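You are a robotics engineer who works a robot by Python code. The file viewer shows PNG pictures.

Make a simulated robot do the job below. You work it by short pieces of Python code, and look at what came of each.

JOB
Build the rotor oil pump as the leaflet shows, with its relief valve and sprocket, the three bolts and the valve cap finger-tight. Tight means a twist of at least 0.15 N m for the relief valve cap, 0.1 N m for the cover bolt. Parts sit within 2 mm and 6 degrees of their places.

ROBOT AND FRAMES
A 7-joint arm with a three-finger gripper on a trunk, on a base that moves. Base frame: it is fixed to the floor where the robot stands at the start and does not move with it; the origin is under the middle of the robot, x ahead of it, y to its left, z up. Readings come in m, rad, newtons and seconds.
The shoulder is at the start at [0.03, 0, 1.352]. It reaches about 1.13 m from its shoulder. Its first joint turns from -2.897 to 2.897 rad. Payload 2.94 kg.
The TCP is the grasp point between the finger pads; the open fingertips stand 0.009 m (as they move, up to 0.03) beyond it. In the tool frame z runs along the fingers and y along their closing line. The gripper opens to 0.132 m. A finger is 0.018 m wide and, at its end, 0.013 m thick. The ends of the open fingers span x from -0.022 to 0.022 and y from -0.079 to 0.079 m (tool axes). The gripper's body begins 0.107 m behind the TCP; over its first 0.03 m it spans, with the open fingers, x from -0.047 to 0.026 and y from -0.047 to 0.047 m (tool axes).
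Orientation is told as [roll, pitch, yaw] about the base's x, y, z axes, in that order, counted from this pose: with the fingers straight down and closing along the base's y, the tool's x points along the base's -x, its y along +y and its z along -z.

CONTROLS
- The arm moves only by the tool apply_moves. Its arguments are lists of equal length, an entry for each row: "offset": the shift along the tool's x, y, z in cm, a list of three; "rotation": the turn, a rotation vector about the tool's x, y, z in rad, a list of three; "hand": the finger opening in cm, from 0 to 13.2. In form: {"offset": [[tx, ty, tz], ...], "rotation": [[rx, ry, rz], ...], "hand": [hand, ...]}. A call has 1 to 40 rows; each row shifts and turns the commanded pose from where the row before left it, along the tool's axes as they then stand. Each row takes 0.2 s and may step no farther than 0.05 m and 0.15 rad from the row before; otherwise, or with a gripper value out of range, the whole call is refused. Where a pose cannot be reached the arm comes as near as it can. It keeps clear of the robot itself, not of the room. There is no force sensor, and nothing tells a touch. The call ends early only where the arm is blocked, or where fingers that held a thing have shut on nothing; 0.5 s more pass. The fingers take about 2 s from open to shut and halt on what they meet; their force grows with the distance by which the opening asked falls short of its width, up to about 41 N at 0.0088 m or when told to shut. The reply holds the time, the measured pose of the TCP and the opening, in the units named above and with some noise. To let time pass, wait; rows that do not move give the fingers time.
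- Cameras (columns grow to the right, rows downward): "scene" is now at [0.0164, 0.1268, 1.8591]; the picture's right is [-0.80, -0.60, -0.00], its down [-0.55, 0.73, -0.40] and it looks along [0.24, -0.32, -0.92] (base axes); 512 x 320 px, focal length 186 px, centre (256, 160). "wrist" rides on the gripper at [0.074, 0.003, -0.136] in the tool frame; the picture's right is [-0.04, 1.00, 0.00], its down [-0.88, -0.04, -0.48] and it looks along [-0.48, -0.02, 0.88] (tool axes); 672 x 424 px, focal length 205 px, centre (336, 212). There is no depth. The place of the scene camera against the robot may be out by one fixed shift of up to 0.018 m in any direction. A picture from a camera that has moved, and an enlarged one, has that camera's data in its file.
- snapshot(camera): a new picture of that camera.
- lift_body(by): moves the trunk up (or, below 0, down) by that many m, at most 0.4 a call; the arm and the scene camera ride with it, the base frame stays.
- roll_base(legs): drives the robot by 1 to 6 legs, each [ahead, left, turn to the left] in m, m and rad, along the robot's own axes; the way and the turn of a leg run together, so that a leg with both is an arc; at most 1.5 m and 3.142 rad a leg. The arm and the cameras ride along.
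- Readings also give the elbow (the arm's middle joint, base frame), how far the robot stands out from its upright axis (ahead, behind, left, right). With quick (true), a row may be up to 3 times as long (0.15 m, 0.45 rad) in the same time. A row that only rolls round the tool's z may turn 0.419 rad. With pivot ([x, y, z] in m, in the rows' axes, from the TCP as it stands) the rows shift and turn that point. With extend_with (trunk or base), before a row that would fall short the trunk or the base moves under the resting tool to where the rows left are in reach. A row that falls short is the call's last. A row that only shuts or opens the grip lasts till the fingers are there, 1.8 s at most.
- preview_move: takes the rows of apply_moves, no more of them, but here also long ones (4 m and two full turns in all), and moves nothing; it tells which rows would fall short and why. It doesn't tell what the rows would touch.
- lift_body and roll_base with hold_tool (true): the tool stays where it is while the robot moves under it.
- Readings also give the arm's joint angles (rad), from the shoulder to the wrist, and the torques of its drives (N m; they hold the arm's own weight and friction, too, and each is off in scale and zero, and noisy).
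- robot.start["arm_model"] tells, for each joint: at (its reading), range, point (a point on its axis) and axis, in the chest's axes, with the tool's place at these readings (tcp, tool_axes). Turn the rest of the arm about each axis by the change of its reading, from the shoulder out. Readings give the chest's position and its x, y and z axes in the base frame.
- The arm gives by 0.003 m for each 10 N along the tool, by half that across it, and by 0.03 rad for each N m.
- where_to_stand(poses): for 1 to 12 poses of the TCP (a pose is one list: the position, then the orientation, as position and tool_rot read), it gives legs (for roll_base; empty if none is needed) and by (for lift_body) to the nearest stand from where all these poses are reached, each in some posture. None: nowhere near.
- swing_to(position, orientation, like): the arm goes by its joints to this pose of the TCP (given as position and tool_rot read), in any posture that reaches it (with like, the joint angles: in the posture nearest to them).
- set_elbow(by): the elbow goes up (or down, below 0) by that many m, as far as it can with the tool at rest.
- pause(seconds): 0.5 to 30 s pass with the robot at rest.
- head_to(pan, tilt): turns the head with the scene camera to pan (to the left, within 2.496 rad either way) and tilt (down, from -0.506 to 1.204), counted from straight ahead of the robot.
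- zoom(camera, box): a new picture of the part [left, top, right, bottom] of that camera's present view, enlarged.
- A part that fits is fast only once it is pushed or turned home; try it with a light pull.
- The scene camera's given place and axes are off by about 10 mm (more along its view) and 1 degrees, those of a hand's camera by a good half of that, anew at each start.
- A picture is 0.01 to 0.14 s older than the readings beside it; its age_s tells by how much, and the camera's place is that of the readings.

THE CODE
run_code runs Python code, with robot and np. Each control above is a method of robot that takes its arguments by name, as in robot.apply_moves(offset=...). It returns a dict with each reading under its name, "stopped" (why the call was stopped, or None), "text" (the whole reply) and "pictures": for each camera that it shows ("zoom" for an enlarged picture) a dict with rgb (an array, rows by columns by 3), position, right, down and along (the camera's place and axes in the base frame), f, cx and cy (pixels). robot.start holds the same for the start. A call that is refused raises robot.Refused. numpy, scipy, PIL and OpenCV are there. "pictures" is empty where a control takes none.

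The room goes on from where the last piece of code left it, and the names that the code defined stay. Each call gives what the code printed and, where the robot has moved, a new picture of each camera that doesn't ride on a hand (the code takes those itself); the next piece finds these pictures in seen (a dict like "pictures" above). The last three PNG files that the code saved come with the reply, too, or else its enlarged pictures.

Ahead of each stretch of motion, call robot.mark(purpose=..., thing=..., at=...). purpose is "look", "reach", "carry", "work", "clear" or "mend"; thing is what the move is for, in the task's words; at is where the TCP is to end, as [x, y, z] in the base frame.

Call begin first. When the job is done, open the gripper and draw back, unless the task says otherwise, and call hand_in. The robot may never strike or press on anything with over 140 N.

Request:
begin()

```text
The code runs in /workdir/runs/start0.
clock: 0.0
position: [0.1491, -0.4967, 1.1231]
tool_rot: [0.002, 0.001, 0.002]
width: 0.1319
joint angles: [1.337, 0.19, 0.588, 1.733, 0.0, 0.63, -1.337]
joint torques: [-0.34, -15.8, -29.05, -7.26, 0.18, 0.14, -0.09]
elbow: [0.0827, -0.2211, 1.6994]
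trunk travel left (down, up): [-0.416, 0.124]
robot x, y, heading: [0.0007, 0.0015, 0.001]
stands out: [0.27, 0.27, 0.27, 0.584]
chest position: [0.002, -0.0044, 1.3514]
chest axes: [[1.0, 0.0, -0.0014], [0.0, 1.0, 0.0028], [0.0014, -0.0028, 1.0]]
head pan, tilt: [-0.923, 1.155]
at 0 s; pictures: scene
```

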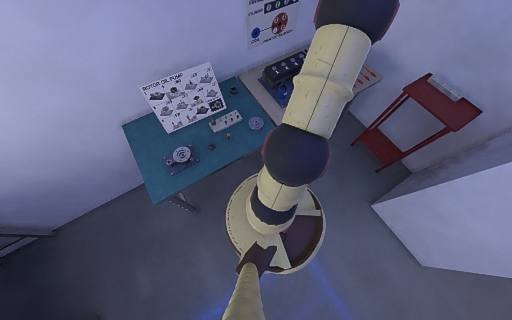

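```python
print(robot.start.keys())
for k,v in robot.start.items():
    if k not in('pictures','text'): print(k,v)
p=robot.start['pictures']
for c in p:
    print(c,{k:v for k,v in p[c].items() if k!='rgb'})
r=robot.zoom(camera='scene',box=[135,55,235,140])
print(r['text'])
print({k:(v if k!='rgb' else v.shape) for k,v in r['pictures']['zoom'].items()})
r=robot.zoom(camera='scene',box=[150,100,275,185])
```

```text
dict_keys(['stopped', 'text', 'clock', 'position', 'tool_rot', 'width', 'joint angles', 'joint torques', 'elbow', 'trunk travel left (down, up)', 'robot x, y, heading', 'stands out', 'chest position', 'chest axes', 'head pan, tilt', 'pictures', 'arm_model'])
stopped None
clock 0.0
position [0.1491, -0.4967, 1.1231]
tool_rot [0.002, 0.001, 0.002]
width 0.1319
joint angles [1.337, 0.19, 0.588, 1.733, 0.0, 0.63, -1.337]
joint torques [-0.34, -15.8, -29.05, -7.26, 0.18, 0.14, -0.09]
elbow [0.0827, -0.2211, 1.6994]
trunk travel left (down, up) [-0.416, 0.124]
robot x, y, heading [0.0007, 0.0015, 0.001]
stands out [0.27, 0.27, 0.27, 0.584]
chest position [0.002, -0.0044, 1.3514]
chest axes [[1.0, 0.0, -0.0014], [0.0, 1.0, 0.0028], [0.0014, -0.0028, 1.0]]
head pan, tilt [-0.923, 1.155]
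arm_model {'at': [1.33745, 0.18972, 0.588, 1.73241, -0.00017, 0.62954, -1.33745], 'range': [[-2.86234, 2.86234], [-1.46608, 2.05949], [-0.45379, 1.65806], [0.03491, 2.56563], [-2.86234, 2.86234], [-2.00713, 2.00713], [-3.00197, 3.00197]], 'point': [[0.0284, 0.0033, -0.1769], [0.0281, 0.0038, 0.0011], [0.0376, -0.0365, 0.2208], [0.0805, -0.2176, 0.3516], [0.1064, -0.3264, 0.2698], [0.145, -0.4882, 0.0438], [0.1451, -0.4886, -0.0262]], 'axis': [[0.0014, -0.0028, -1.0], [0.9729, 0.2312, 0.0007], [0.9729, 0.2312, 0.0007], [0.9729, 0.2312, 0.0007], [0.1376, -0.5767, -0.8053], [0.9729, 0.2313, 0.0006], [0.0018, -0.0047, -1.0]], 'slides': [False, False, False, False, False, False, False], 'tcp': [0.1455, -0.4895, -0.2242], 'tool_axes': [[-1.0, -0.0001, -0.0018], [-0.0001, 1.0, -0.0047], [0.0018, -0.0047, -1.0]]}
scene {'position': array([0.0164, 0.1268, 1.8591]), 'right': array([-7.974e-01, -6.035e-01, -6.000e-04]), 'down': array([-0.5525,  0.7304, -0.4015]), 'along': array([ 0.2427, -0.3198, -0.9159]), 'f': 186.4, 'cx': 256.0, 'cy': 160.0, 'age_s': 0.046}
wrist {'position': array([ 0.0749, -0.4934,  1.2578]), 'right': array([0.0433, 0.9991, 0.002 ]), 'down': array([ 0.8791, -0.039 ,  0.475 ]), 'along': array([ 0.4746, -0.0187, -0.88  ]), 'f': 204.9, 'cx': 336.0, 'cy': 212.0, 'age_s': 0.037}
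3.77 times; it has an f, cx and cy of its own
{'position': array([0.0164, 0.1268, 1.8591]), 'right': array([-7.974e-01, -6.035e-01, -6.000e-04]), 'down': array([-0.5525,  0.7304, -0.4015]), 'along': array([ 0.2427, -0.3198, -0.9159]), 'f': 701.9, 'cx': 523.3, 'cy': 395.3, 'age_s': 0.046, 'rgb': (320, 512, 3)}
at 0 s; pictures: 002_zoom.png, 003_zoom.png
```

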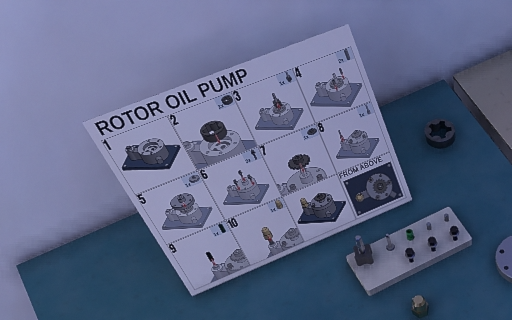

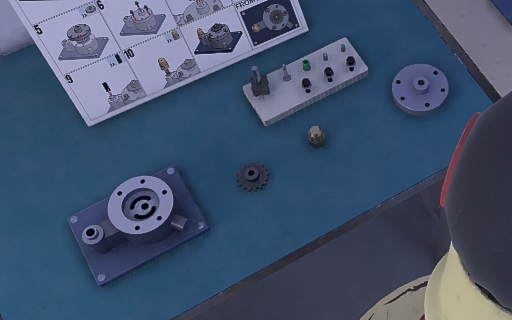

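```python
from PIL import Image
import cv2
def zoom(cam,box):
    r=robot.zoom(camera=cam,box=[float(b) for b in box])
    return r['pictures']['zoom']
def save(a,name,s=1):
    im=Image.fromarray(np.asarray(a).astype(np.uint8))
    if s!=1: im=im.resize((int(im.width*s),int(im.height*s)),Image.LANCZOS)
    im.save(name)
def ray(p,u,v):
    d=p['along']+p['right']*(u-p['cx'])/p['f']+p['down']*(v-p['cy'])/p['f']
    return d/np.linalg.norm(d)
def hit(p,u,v,z):
    d=ray(p,u,v); return p['position']+d*(z-p['position'][2])/d[2]
def proj(p,X):
    d=np.asarray(X)-p['position']
    zc=d@p['along']
    return np.stack([p['cx']+p['f']*(d@p['right'])/zc,p['cy']+p['f']*(d@p['down'])/zc],-1)
def zavg(cam,box,n=4):
    ps=[zoom(cam,box) for i in range(n)]
    p=dict(ps[0]); p['rgb']=np.mean([q['rgb'].astype(float) for q in ps],0)
    return p
a=zavg('scene',[140,60,225,113]); print(a['f'],a['cx'],a['cy'],a['rgb'].shape)
b=zavg('scene',[148,85,233,138])
save(a['rgb'],'a.png',3);save(b['rgb'],'b.png',3)
save(robot.snapshot(camera='wrist')['pictures']['wrist']['rgb'],'w.png',2)
```

```text
1123.0 698.7 602.7 (320, 512, 3)
at 0 s; pictures: a.png, b.png, w.png
```

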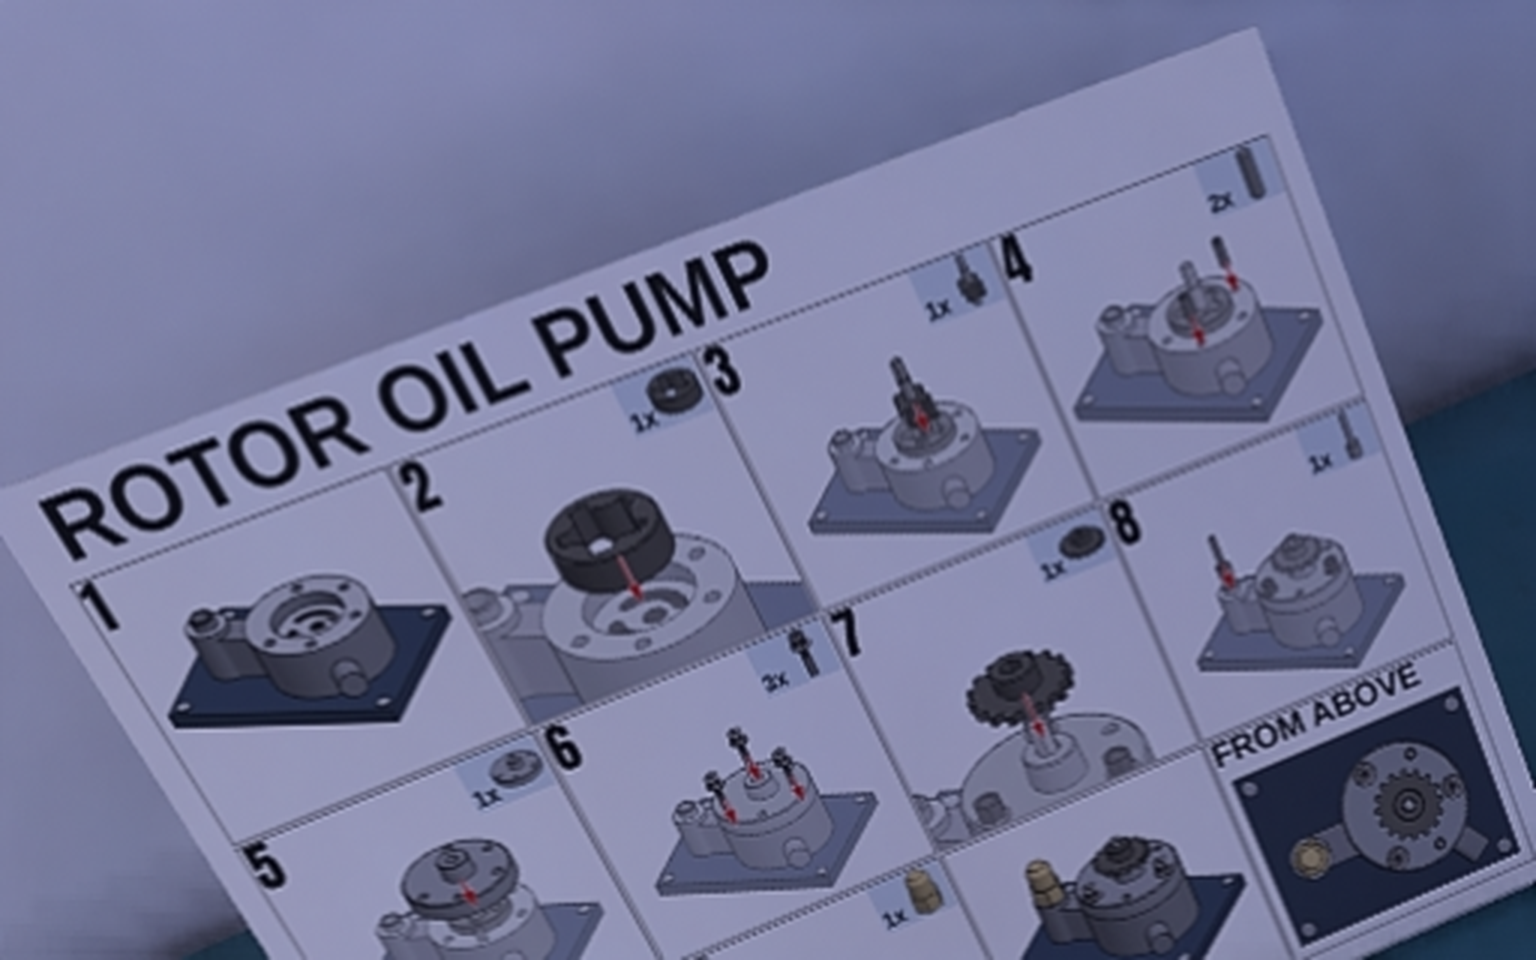

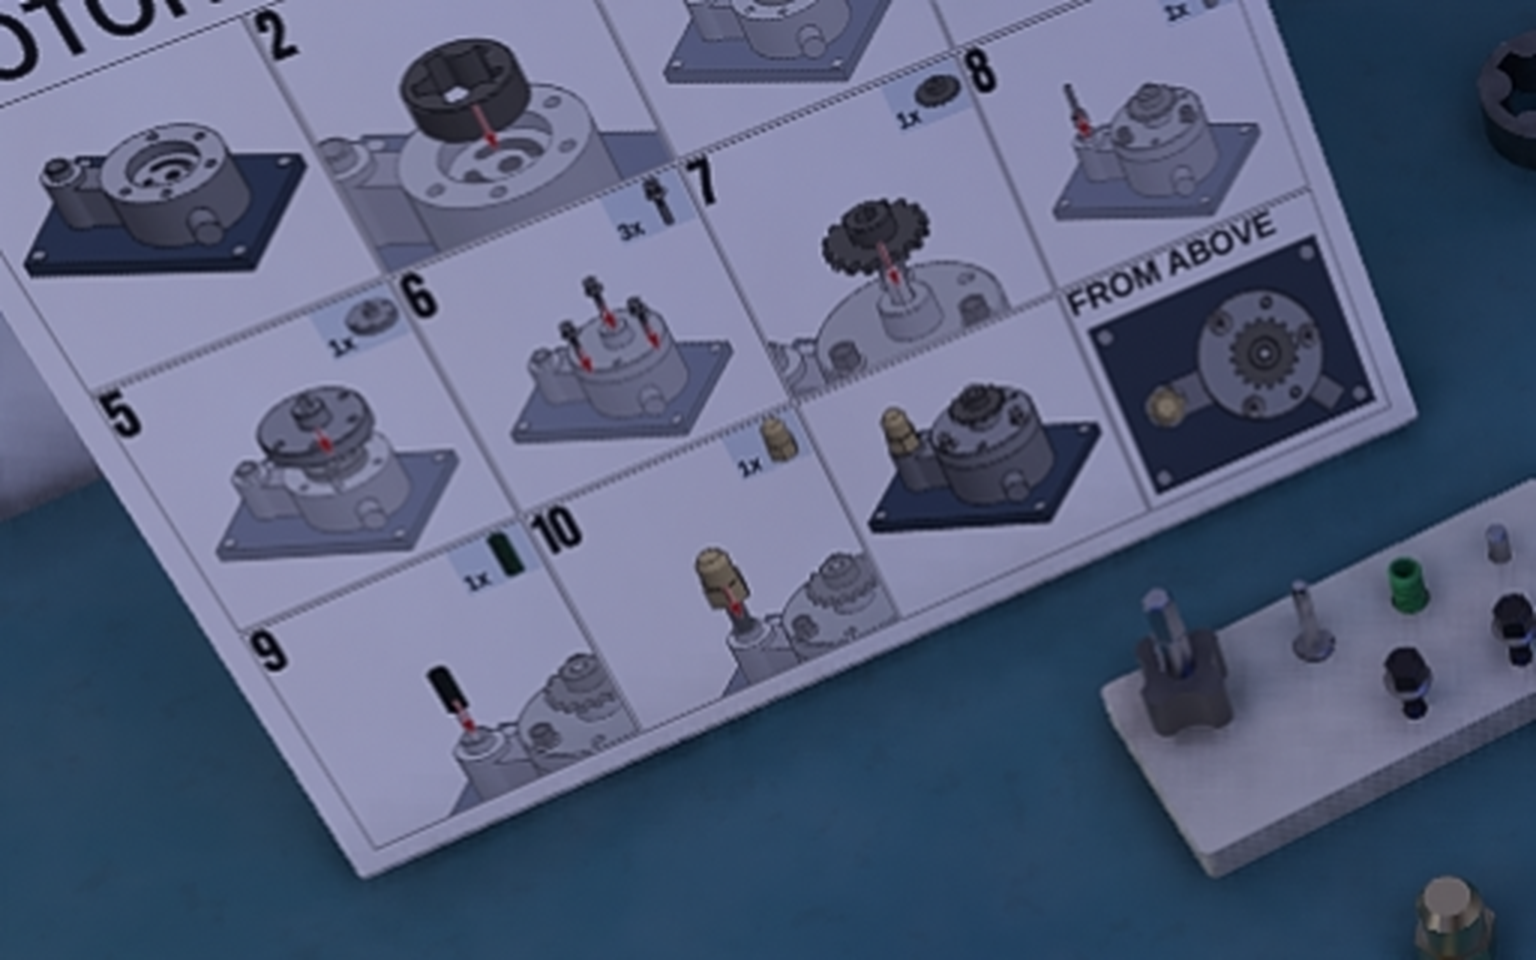

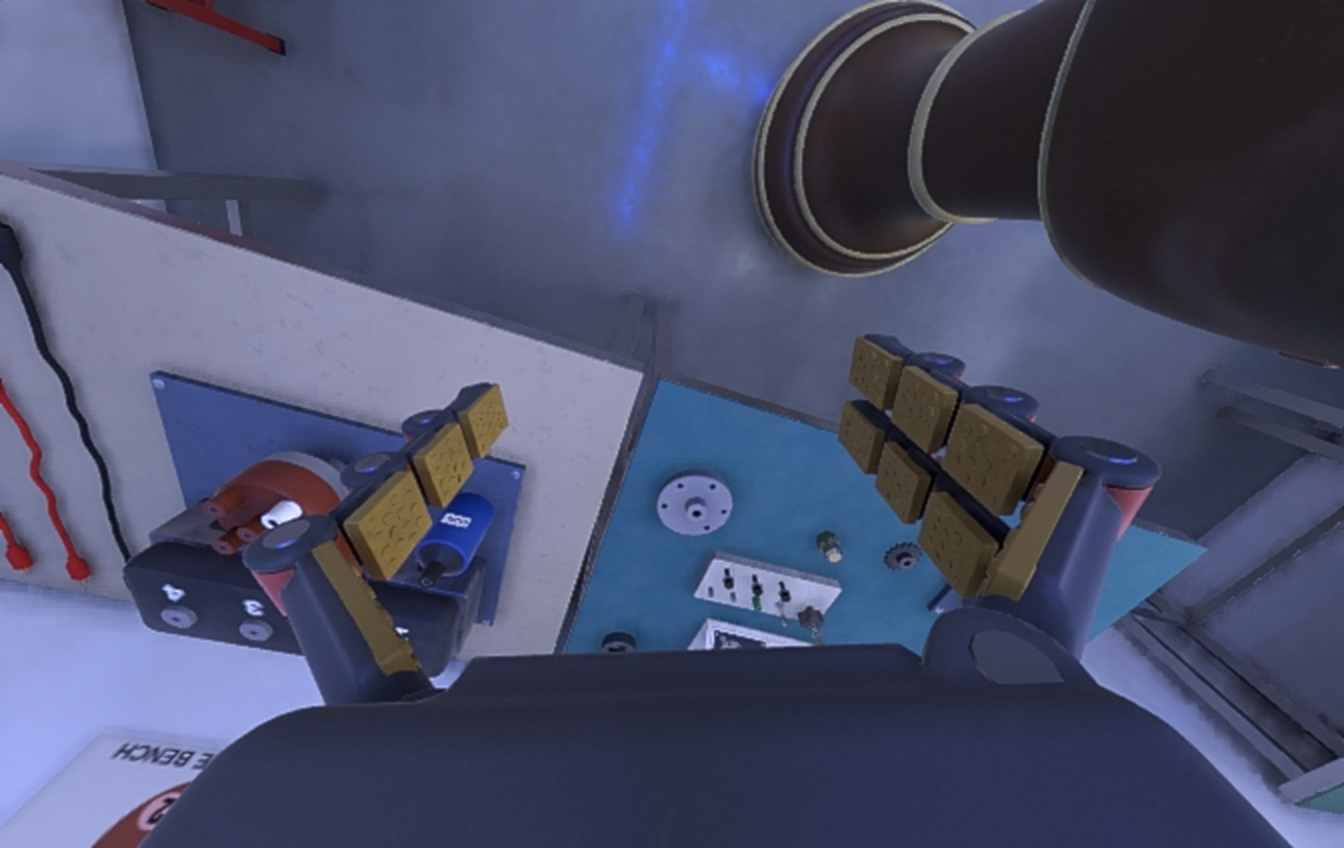

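```python
def gam(a,g=0.7): return (255*(np.clip(a,0,255)/255.)**g)
S1=zavg('scene',[150,132,235,185])
S2=zavg('scene',[195,85,280,138])
W1=zavg('wrist',[290,222,474,338])
save(gam(S1['rgb']),'a.png',3);save(gam(S2['rgb']),'b.png',3);save(gam(W1['rgb']),'w.png',2)
```

```text
at 0 s; pictures: a.png, b.png, w.png
```

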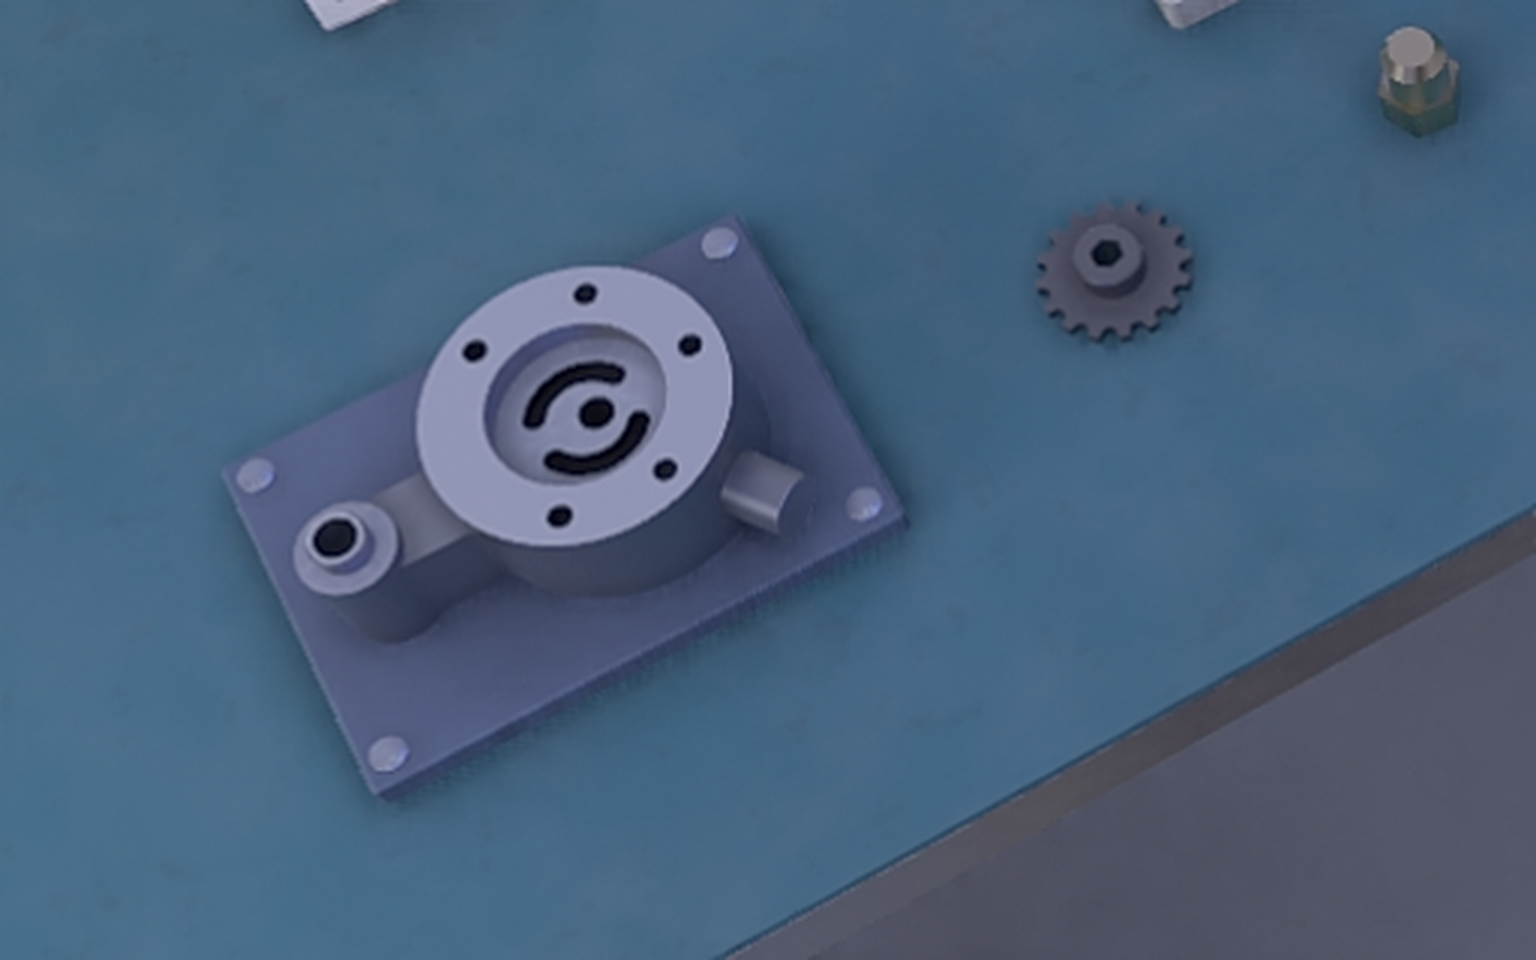

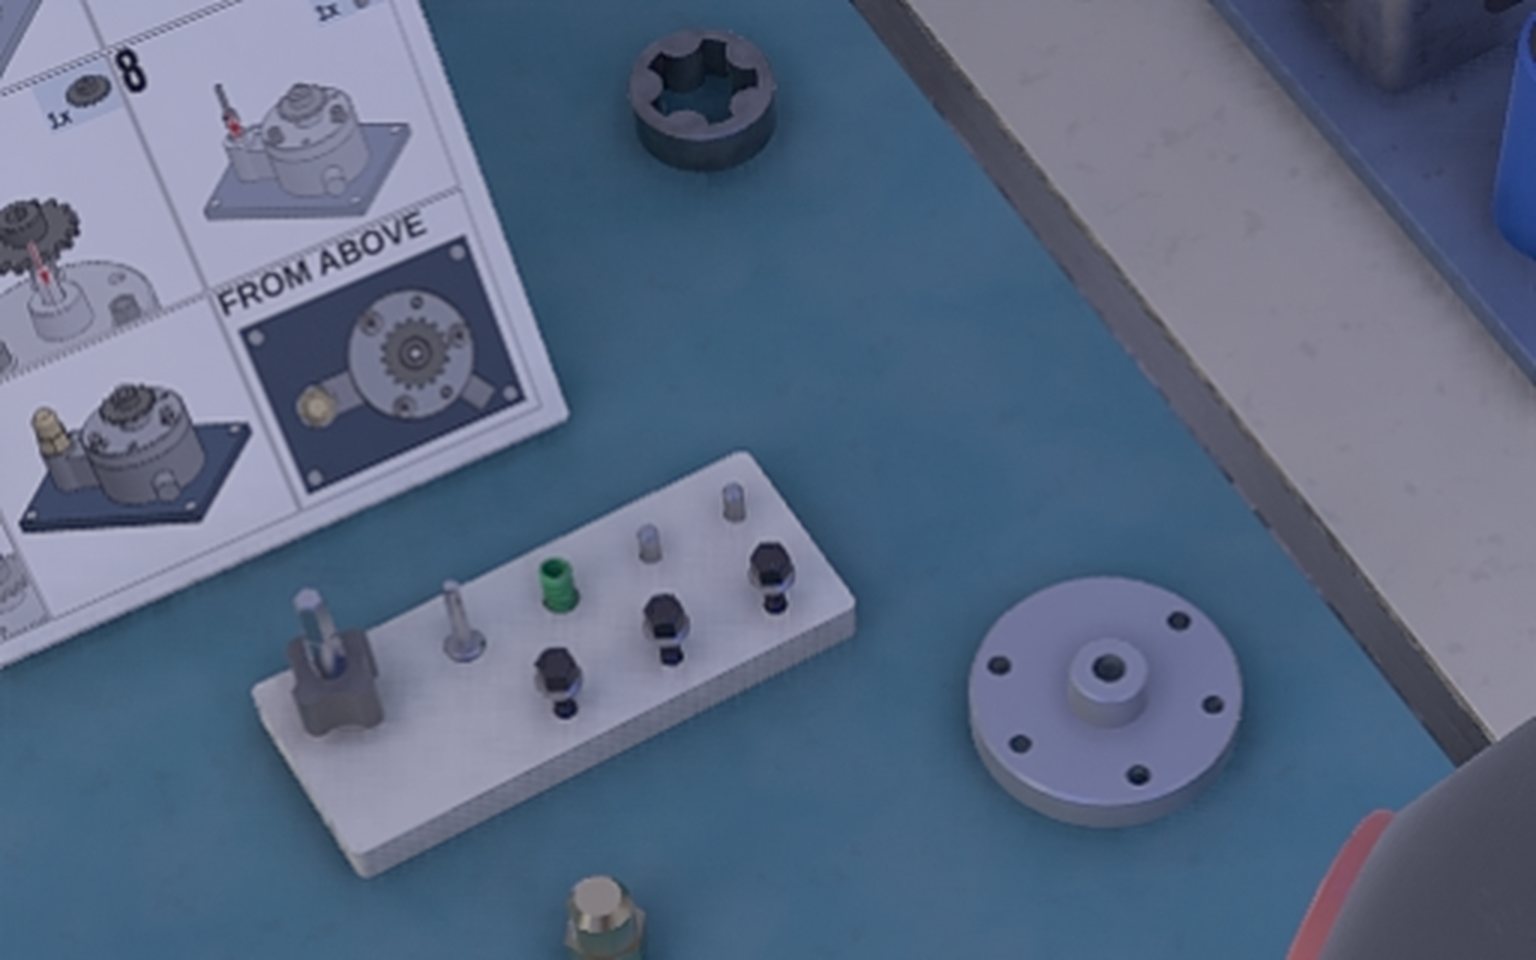

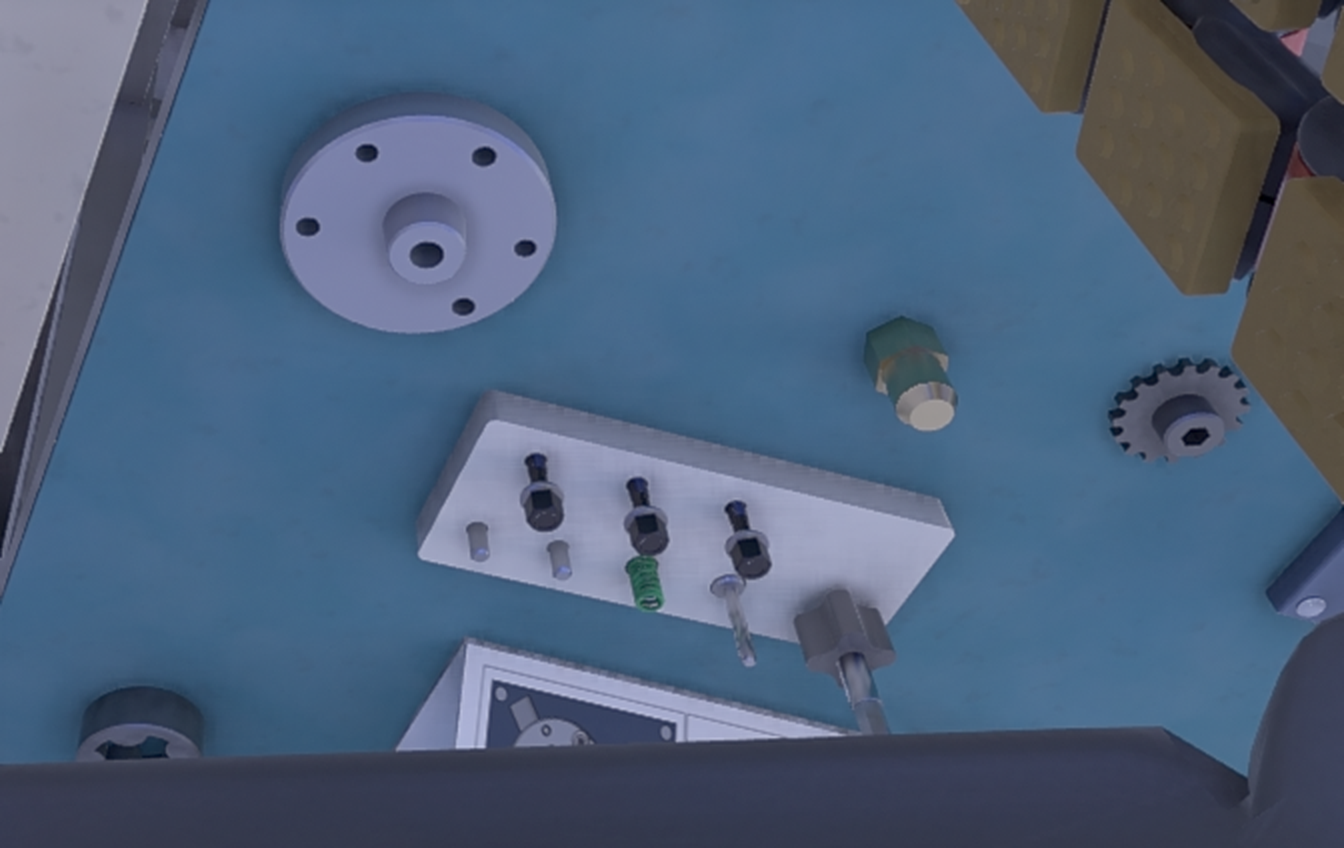

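```python
np.set_printoptions(precision=4,suppress=True,linewidth=150)
def px(u,v,s): return ((u+0.5)/s-0.5+0.5,(v+0.5)/s-0.5+0.5)
def tri(obs):
    A=np.zeros((3,3));b=np.zeros(3)
    for p,u,v in obs:
        d=ray(p,u,v);M=np.eye(3)-np.outer(d,d);A+=M;b+=M@p['position']
    X=np.linalg.solve(A,b)
    e=[np.linalg.norm(np.cross(X-p['position'],ray(p,u,v))) for p,u,v in obs]
    return X,np.array(e)
pairs={'c1':((1179,621),(307,227)),'c2':((1213,704),(367,153)),'c3':((1138,775),(484,156)),'c4':((1020,744),(525,248)),'c5':((1000,665),(463,307)),'hub':((1108,667),(427,254)),
'r1':((855,600),(490,420)),'r2':((745,452),(419,556)),'r3':((360,852),(953,532)),'r3b':((366,876),(940,499)),'cap':((600,896),(932,414)),
'b1':((771,558),(545,517)),'b2':((664,609),(650,542)),'b3':((557,663),(753,564)),'d1':((733,491),(481,554)),'d2':((648,533),(562,572)),'spr':((555,570),(650,602)),'pl':((451,585),(750,662))}
for k,(a,b) in pairs.items():
    print(k,*tri([(S2,a[0]/3,a[1]/3),(W1,b[0]/2,b[1]/2)]))
print('spk',*tri([(S1,1106/3,253/3),(W1,1195/2,436/2)]))
```

```text
c1 [ 0.4701 -0.52    0.7764] [0.0029 0.0029]
c2 [ 0.4351 -0.4951  0.7771] [0.0012 0.0012]
c3 [ 0.4365 -0.4494  0.781 ] [0.0005 0.0005]
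c4 [ 0.48   -0.4325  0.7843] [0.0014 0.0014]
c5 [ 0.509  -0.4572  0.7844] [0.0025 0.0025]
hub [ 0.4687 -0.4728  0.7986] [0.0017 0.0017]
r1 [ 0.5707 -0.4458  0.7877] [0.0028 0.0028]
r2 [ 0.6508 -0.4764  0.7891] [0.0053 0.0053]
r3 [ 0.6387 -0.2412  0.7989] [0.0015 0.0015]
r3b [ 0.6399 -0.2406  0.7806] [0.0008 0.0008]
cap [ 0.5447 -0.2716  0.8193] [0.0005 0.0005]
b1 [ 0.5919 -0.4251  0.8206] [0.0038 0.0038]
b2 [ 0.607  -0.3812  0.8231] [0.0031 0.0031]
b3 [ 0.6212 -0.3374  0.825 ] [0.0025 0.0025]
d1 [ 0.6331 -0.45    0.8042] [0.0045 0.0045]
d2 [ 0.6456 -0.4142  0.8052] [0.0042 0.0042]
spr [ 0.6582 -0.3759  0.8125] [0.004 0.004]
pl [ 0.6701 -0.3364  0.8352] [0.0035 0.0035]
spk [ 0.5852 -0.1478  0.7998] [0.0006 0.0006]
at 0 s; pictures: none, as the robot has not moved
```

```python
def ortho(p,z,x0,x1,y0,y1,res):
    xs=np.arange(x1,x0,-res);ys=np.arange(y1,y0,-res)
    Y,X=np.meshgrid(ys,xs)
    P=np.stack([X,Y,np.full_like(X,z)],-1)
    uv=proj(p,P).astype(np.float32)-0.5
    return cv2.remap(p['rgb'].astype(np.float32),uv[...,0],uv[...,1],cv2.INTER_CUBIC)
S0=zavg('scene',[100,40,400,270],2)
o=gam(ortho(S0,0.767,-0.3,1.3,-1.0,0.6,0.0016)).astype(np.uint8).copy()
for x in np.arange(-0.2,1.3,0.2):
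    r=int((1.3-x)/0.0016); cv2.line(o,(0,r),(1000,r),(255,255,0),1); cv2.putText(o,'%.1f'%x,(2,r-2),0,0.5,(255,255,0))
for y in np.arange(-0.8,0.6,0.2):
    c=int((0.6-y)/0.0016); cv2.line(o,(c,0),(c,1000),(255,255,0),1); cv2.putText(o,'%.1f'%y,(c+2,12),0,0.5,(255,255,0))
save(o,'a.png')
print('housing',hit(S1,575/3,405/3,0.83),'valve',hit(S1,335/3,538/3,0.84),'outer',hit(S2,703/3,85/3,0.787),'inner',hit(S2,340/3,705/3,0.79))
print('edge',hit(S1,720/3,958/3,0.767),hit(S1,1535/3,508/3,0.767))
poses=[[0.79,-0.59,0.78,0,0,-0.6],[0.79,-0.59,0.9,0,0,-0.6],[0.67,0.07,0.83,0,0,0],[0.67,0.07,1.0,0,0,0],[0.68,0.17,0.84,0,0,0],[0.47,-0.47,0.79,0,0,-0.7]]
print(robot.where_to_stand(poses=poses)['text'])
F1=zavg('wrist',[400,155,560,256],2);save(gam(F1['rgb']),'b.png',2)
```

```text
housing [0.6733 0.0109 0.83  ] valve [0.6945 0.0936 0.84  ] outer [ 0.7818 -0.6081  0.787 ] inner [ 0.6923 -0.2871  0.79  ]
edge [0.5253 0.1179 0.767 ] [ 0.413 -0.173  0.767]
legs: [[0.3, -0.15, 0.0]]
by: 0.0
at 0 s; pictures: scene, a.png, b.png
```

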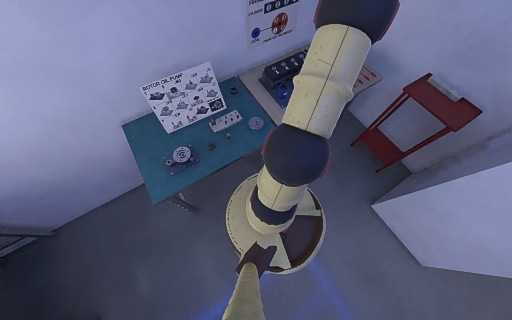

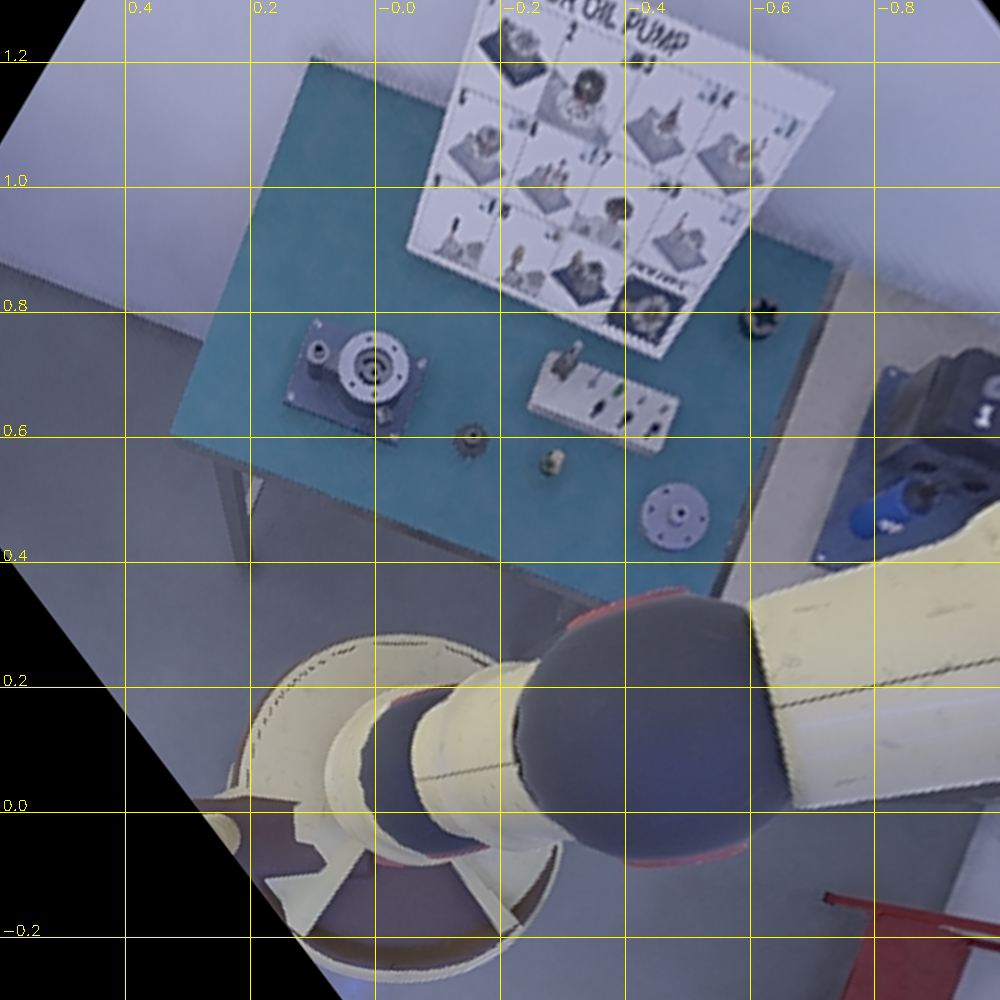

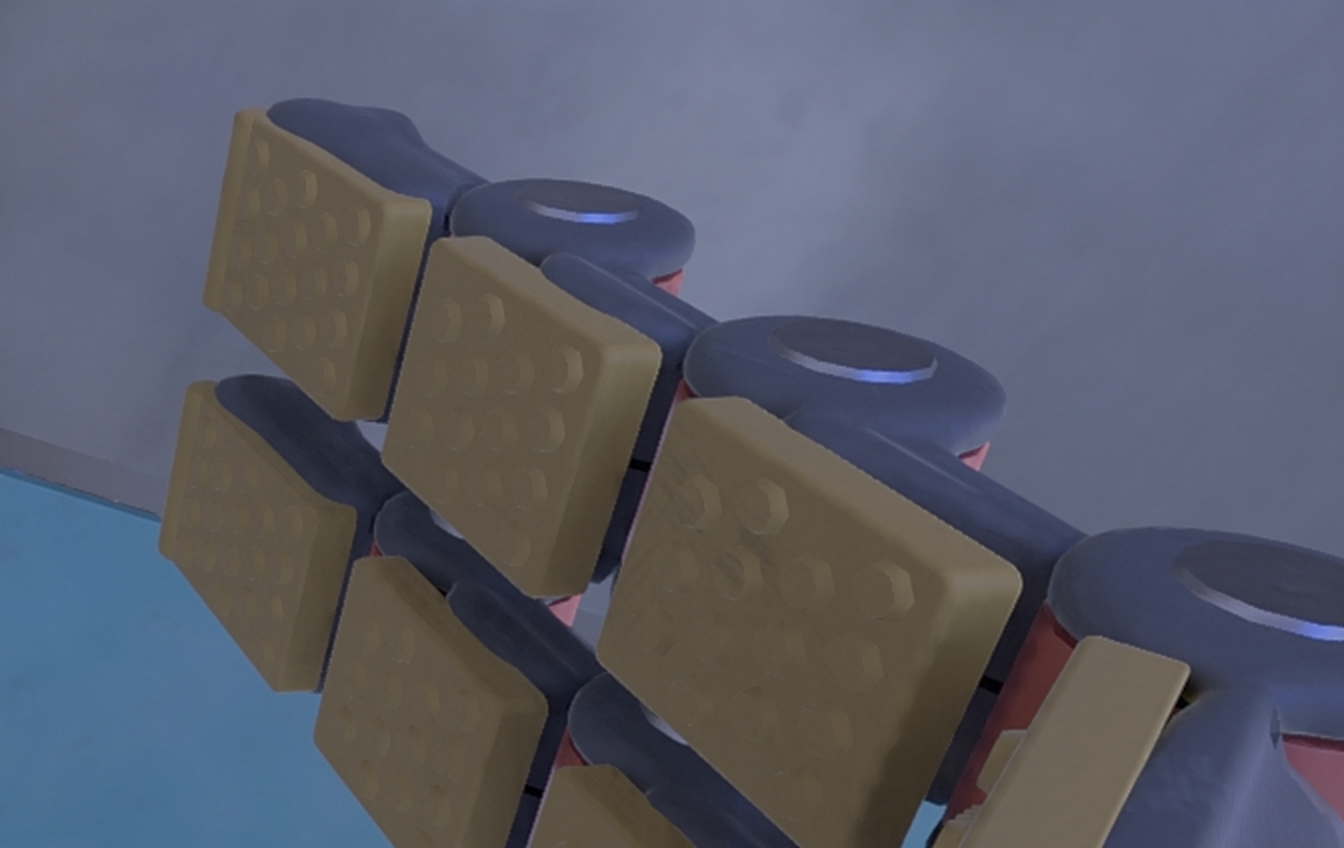

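```python
import time
r=robot.snapshot(camera='wrist'); print({k:v for k,v in r.items() if k!='pictures'})
for i in range(4):
    t=time.time();p=robot.snapshot(camera='wrist')['pictures']['wrist'];print(p['position'],p['right'],p['along'],time.time()-t)
print([m for m in dir(robot) if not m.startswith('_')])
print(robot.preview_move(offset=[[0,0,0]],rotation=[[0,0,0]],hand=[13.2])['text'])
F2=zavg('wrist',[150,180,310,281],2);save(gam(F2['rgb']),'b.png',2)
```

```text
{'stopped': None, 'text': 'taken', 'taken': ''}
[ 0.0749 -0.4934  1.2578] [0.0433 0.9991 0.002 ] [ 0.4746 -0.0187 -0.88  ] 0.8079507350921631
[ 0.0749 -0.4934  1.2578] [0.0433 0.9991 0.002 ] [ 0.4746 -0.0187 -0.88  ] 0.4460780620574951
[ 0.0749 -0.4934  1.2578] [0.0433 0.9991 0.002 ] [ 0.4746 -0.0187 -0.88  ] 0.47676873207092285
[ 0.0749 -0.4934  1.2578] [0.0433 0.9991 0.002 ] [ 0.4746 -0.0187 -0.88  ] 0.43588781356811523
['Refused', 'start']
every row is in reach
at 0 s; pictures: scene, b.png
```

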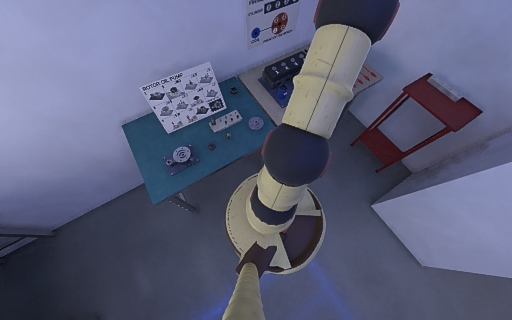

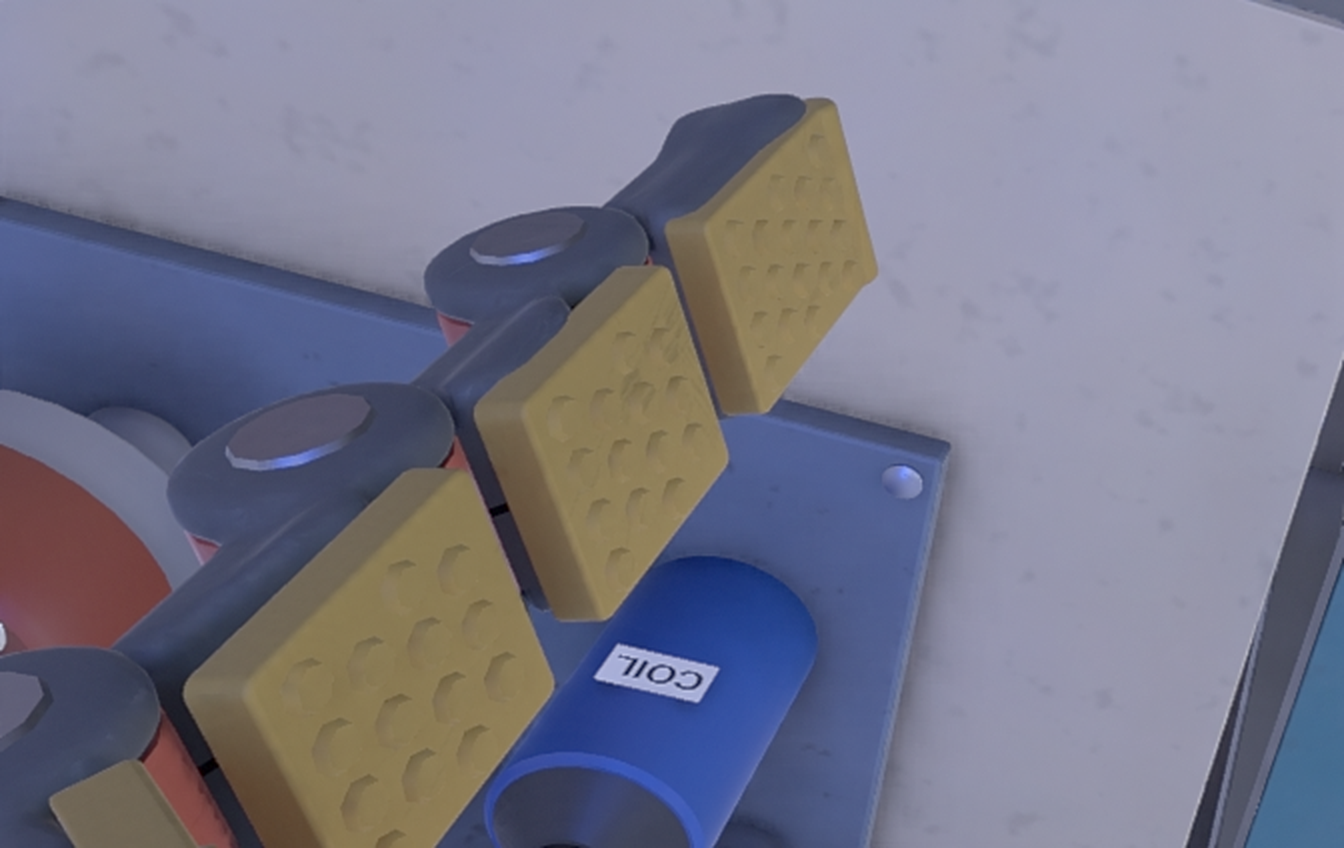

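```python
from scipy.spatial.transform import Rotation as Ro
from scipy.optimize import least_squares
R0=np.diag([-1.,1,-1])
def rpy(r,p,y): return Ro.from_euler('xyz',[r,p,y]).as_matrix()@R0
def torpy(R): return Ro.from_matrix(R@R0).as_euler('xyz')
def camR(p):
    M=np.stack([p['right'],p['down'],p['along']],1);U,_,V=np.linalg.svd(M);return U@V
LOG=[]
def logit(r):
    p=robot.snapshot(camera='wrist')['pictures']['wrist']
    e={k:v for k,v in r.items() if k not in('pictures',)}
    e['cp']=p['position'].copy();e['cR']=camR(p);LOG.append(e)
    Rt=rpy(*r['tool_rot'])
    e['tc']=Rt.T@(e['cp']-np.array(r['position']));e['Rc']=Rt.T@e['cR']
    return p
logit(robot.start)
W0=robot.snapshot(camera='wrist')['pictures']['wrist']
robot.mark(purpose='reach',thing='outer rotor',at=[0.284,-0.632,1.123])
r=robot.roll_base(legs=[[0.135,-0.135,0.0]])
print(r['text']); p=logit(r)
for e in LOG: print(e['tc'],Ro.from_matrix(e['Rc']).as_rotvec())
save(gam(p['rgb']),'w.png',2)
```

```text
clock: 2.3
position: [0.2861, -0.6283, 1.1225]
tool_rot: [0.002, 0.001, 0.002]
width: 0.1319
joint angles: [1.337, 0.188, 0.588, 1.733, -0.002, 0.63, -1.337]
joint torques: [0.16, -16.04, -28.76, -7.05, 0.33, 0.0, -0.13]
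elbow: [0.2194, -0.3554, 1.7]
trunk travel left (down, up): [-0.416, 0.124]
robot x, y, heading: [0.1386, -0.1348, 0.004]
stands out: [0.27, 0.287, 0.27, 0.584]
chest position: [0.1404, -0.1363, 1.3523]
chest axes: [[1.0, -0.0001, -0.0016], [0.0002, 1.0, 0.0031], [0.0016, -0.0031, 1.0]]
head pan, tilt: [-0.923, 1.154]
[ 0.0743  0.0037 -0.1346] [-0.3824 -0.4     1.5797]
[ 0.0741  0.0034 -0.1355] [-0.381  -0.3991  1.5789]
at 2 s; pictures: scene, w.png
```

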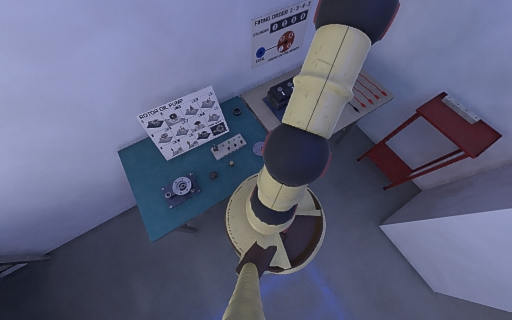

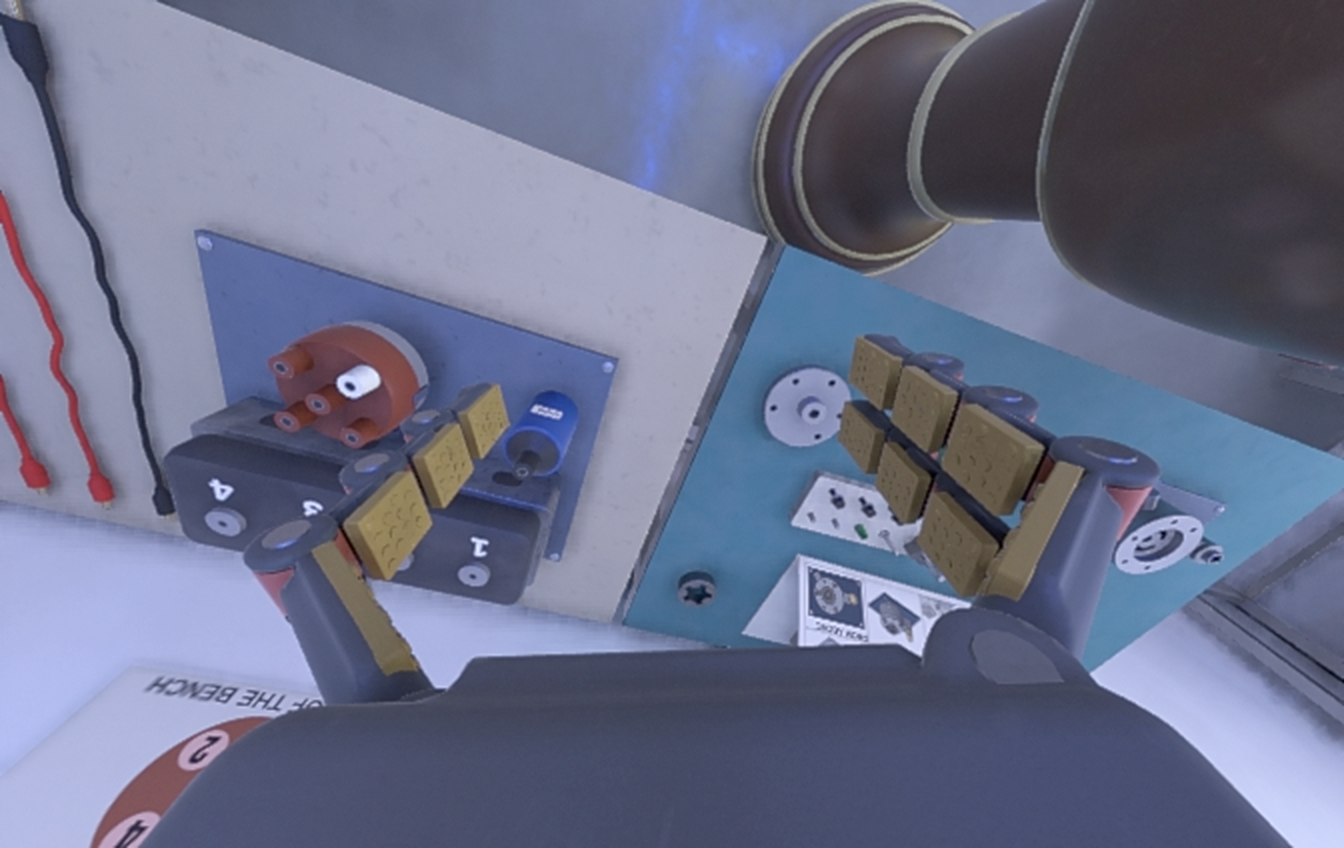

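```python
import os
os.makedirs('v',exist_ok=True)
VIEWS={};_cache={}
def mosaic(cam,name,box=None,K=6,base=2):
    p0=robot.snapshot(camera=cam)['pictures'][cam]
    H,W=p0['rgb'].shape[:2]
    out=cv2.resize(p0['rgb'],(W*K,H*K),interpolation=cv2.INTER_CUBIC)
    fs=[]
    def fill(k,box):
        tw,th=W/k,H/k
        nx=int(np.ceil((box[2]-box[0])/tw-1e-6));ny=int(np.ceil((box[3]-box[1])/th-1e-6))
        x0=(box[0]+box[2])/2-nx*tw/2;y0=(box[1]+box[3])/2-ny*th/2
        x0=np.clip(round(x0*K)/K,0,W-nx*tw);y0=np.clip(round(y0*K)/K,0,max(0,H-ny*th))
        for j in range(ny):
            for i in range(nx):
                l,t=x0+i*tw,y0+j*th
                z=zoom(cam,[l,t,min(W,l+tw),min(H,t+th)])
                s=K//k
                im=z['rgb'] if s==1 else cv2.resize(z['rgb'],(W*s,H*s),interpolation=cv2.INTER_CUBIC)
                ox=W*K/2-z['cx']*s;oy=H*K/2-z['cy']*s
                if abs(ox-round(ox))>0.15*s or abs(oy-round(oy))>0.15*s: print('frac',ox,oy,z['f'])
                ox=int(round(ox));oy=int(round(oy))
                out[oy:oy+H*s,ox:ox+W*s]=im; fs.append(z['f']*s)
    if base>1: fill(base,[0,0,W,H])
    if box is not None: fill(K,box)
    p1=robot.snapshot(camera=cam)['pictures'][cam]
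    dd=np.linalg.norm(p1['position']-p0['position'])
    if dd>0.00015: print('camera moved during mosaic',p1['position']-p0['position'])
    R=camR(p1)
    v=dict(cam=cam,name=name,position=p1['position'].copy(),right=R[:,0],down=R[:,1],along=R[:,2],f=fs[-1],cx=W*K/2,cy=H*K/2,width=LOG[-1]['width'])
    Image.fromarray(out).save('v/%s.jpg'%name,quality=98,subsampling=0)
    VIEWS[name]=v;_cache.pop(name,None)
    return v
def img(name):
    if name not in _cache:
        if len(_cache)>12: _cache.pop(next(iter(_cache)))
        _cache[name]=np.array(Image.open('v/%s.jpg'%name))
    return _cache[name]
def crop(name,c,w,h,s=1,g=0.7,grid=True,pts=None,lines=None):
    im=img(name);x0=int(round(c[0]-w/2));y0=int(round(c[1]-h/2))
    M=np.array([[s,0,-x0*s+(s-1)/2],[0,s,-y0*s+(s-1)/2]],float)
    if s<1: im=cv2.GaussianBlur(im,(0,0),0.4/s)
    o=cv2.warpAffine(im,M,(int(w*s),int(h*s)),flags=cv2.INTER_CUBIC)
    o=gam(o,g).astype(np.uint8).copy()
    if grid:
        st=[q for q in (10,20,50,100,200,500) if q*s>=70][0]
        for x in range((x0//st+1)*st,x0+w,st):
            X=int((x-x0)*s);cv2.line(o,(X,0),(X,8),(255,255,0));cv2.putText(o,str(x),(X-16,20),0,0.4,(255,255,0))
        for y in range((y0//st+1)*st,y0+h,st):
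            Y=int((y-y0)*s);cv2.line(o,(0,Y),(8,Y),(255,255,0));cv2.putText(o,str(y),(10,Y+4),0,0.4,(255,255,0))
    if pts is not None:
        for q in np.reshape(pts,(-1,2)):
            cv2.circle(o,(int(round(((q[0]-x0)*s-0.5)*16)),int(round(((q[1]-y0)*s-0.5)*16))),20,(255,0,0),-1,cv2.LINE_AA,4)
    if lines is not None:
        cols=[(255,0,0),(0,255,0),(255,255,0),(0,255,255),(255,0,255)]
        for i,L in enumerate(lines):
            q=np.round(((np.asarray(L)-[x0,y0])*s-0.5)*16).astype(np.int32)
            cv2.polylines(o,[q],False,cols[i%5],1,cv2.LINE_AA,4)
    return o
t=time.time()
w1=mosaic('wrist','w1',[300,170,636,330]);s1=mosaic('scene','s1',[130,85,300,235])
print(time.time()-t,w1,s1)
save(crop('s1',(1180,870),760,760,1.5),'a.png');save(crop('w1',(2500,1520),1300,900,1),'b.png')
```

```text
frac 1799.9 864.2 1229.0
frac 2471.6 864.2 1229.0
frac 3143.3 864.2 1229.0
frac 1799.9 1711.6 1229.0
frac 2471.6 1711.6 1229.0
frac 3143.3 1711.6 1229.0
frac 777.9 479.8 1119.0
frac 1289.9 479.8 1119.0
frac 778.7 800.0 1117.2
frac 777.9 1120.2 1119.0
frac 1289.9 1120.2 1119.0
17.64025378227234 {'cam': 'wrist', 'name': 'w1', 'position': array([ 0.2121, -0.6253,  1.2581]), 'right': array([0.0425, 0.9991, 0.0014]), 'down': array([ 0.8798, -0.0381,  0.4738]), 'along': array([ 0.4734, -0.0189, -0.8806]), 'f': 1229.0, 'cx': 2016.0, 'cy': 1272.0, 'width': 0.1319} {'cam': 'scene', 'name': 's1', 'position': array([ 0.1549, -0.0062,  1.8592]), 'right': array([-0.7974, -0.6034, -0.0006]), 'down': array([-0.5525,  0.7306, -0.4012]), 'along': array([ 0.2426, -0.3196, -0.916 ]), 'f': 1119.0, 'cx': 1536.0, 'cy': 960.0, 'width': 0.1319}
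at 2 s; pictures: a.png, b.png
```

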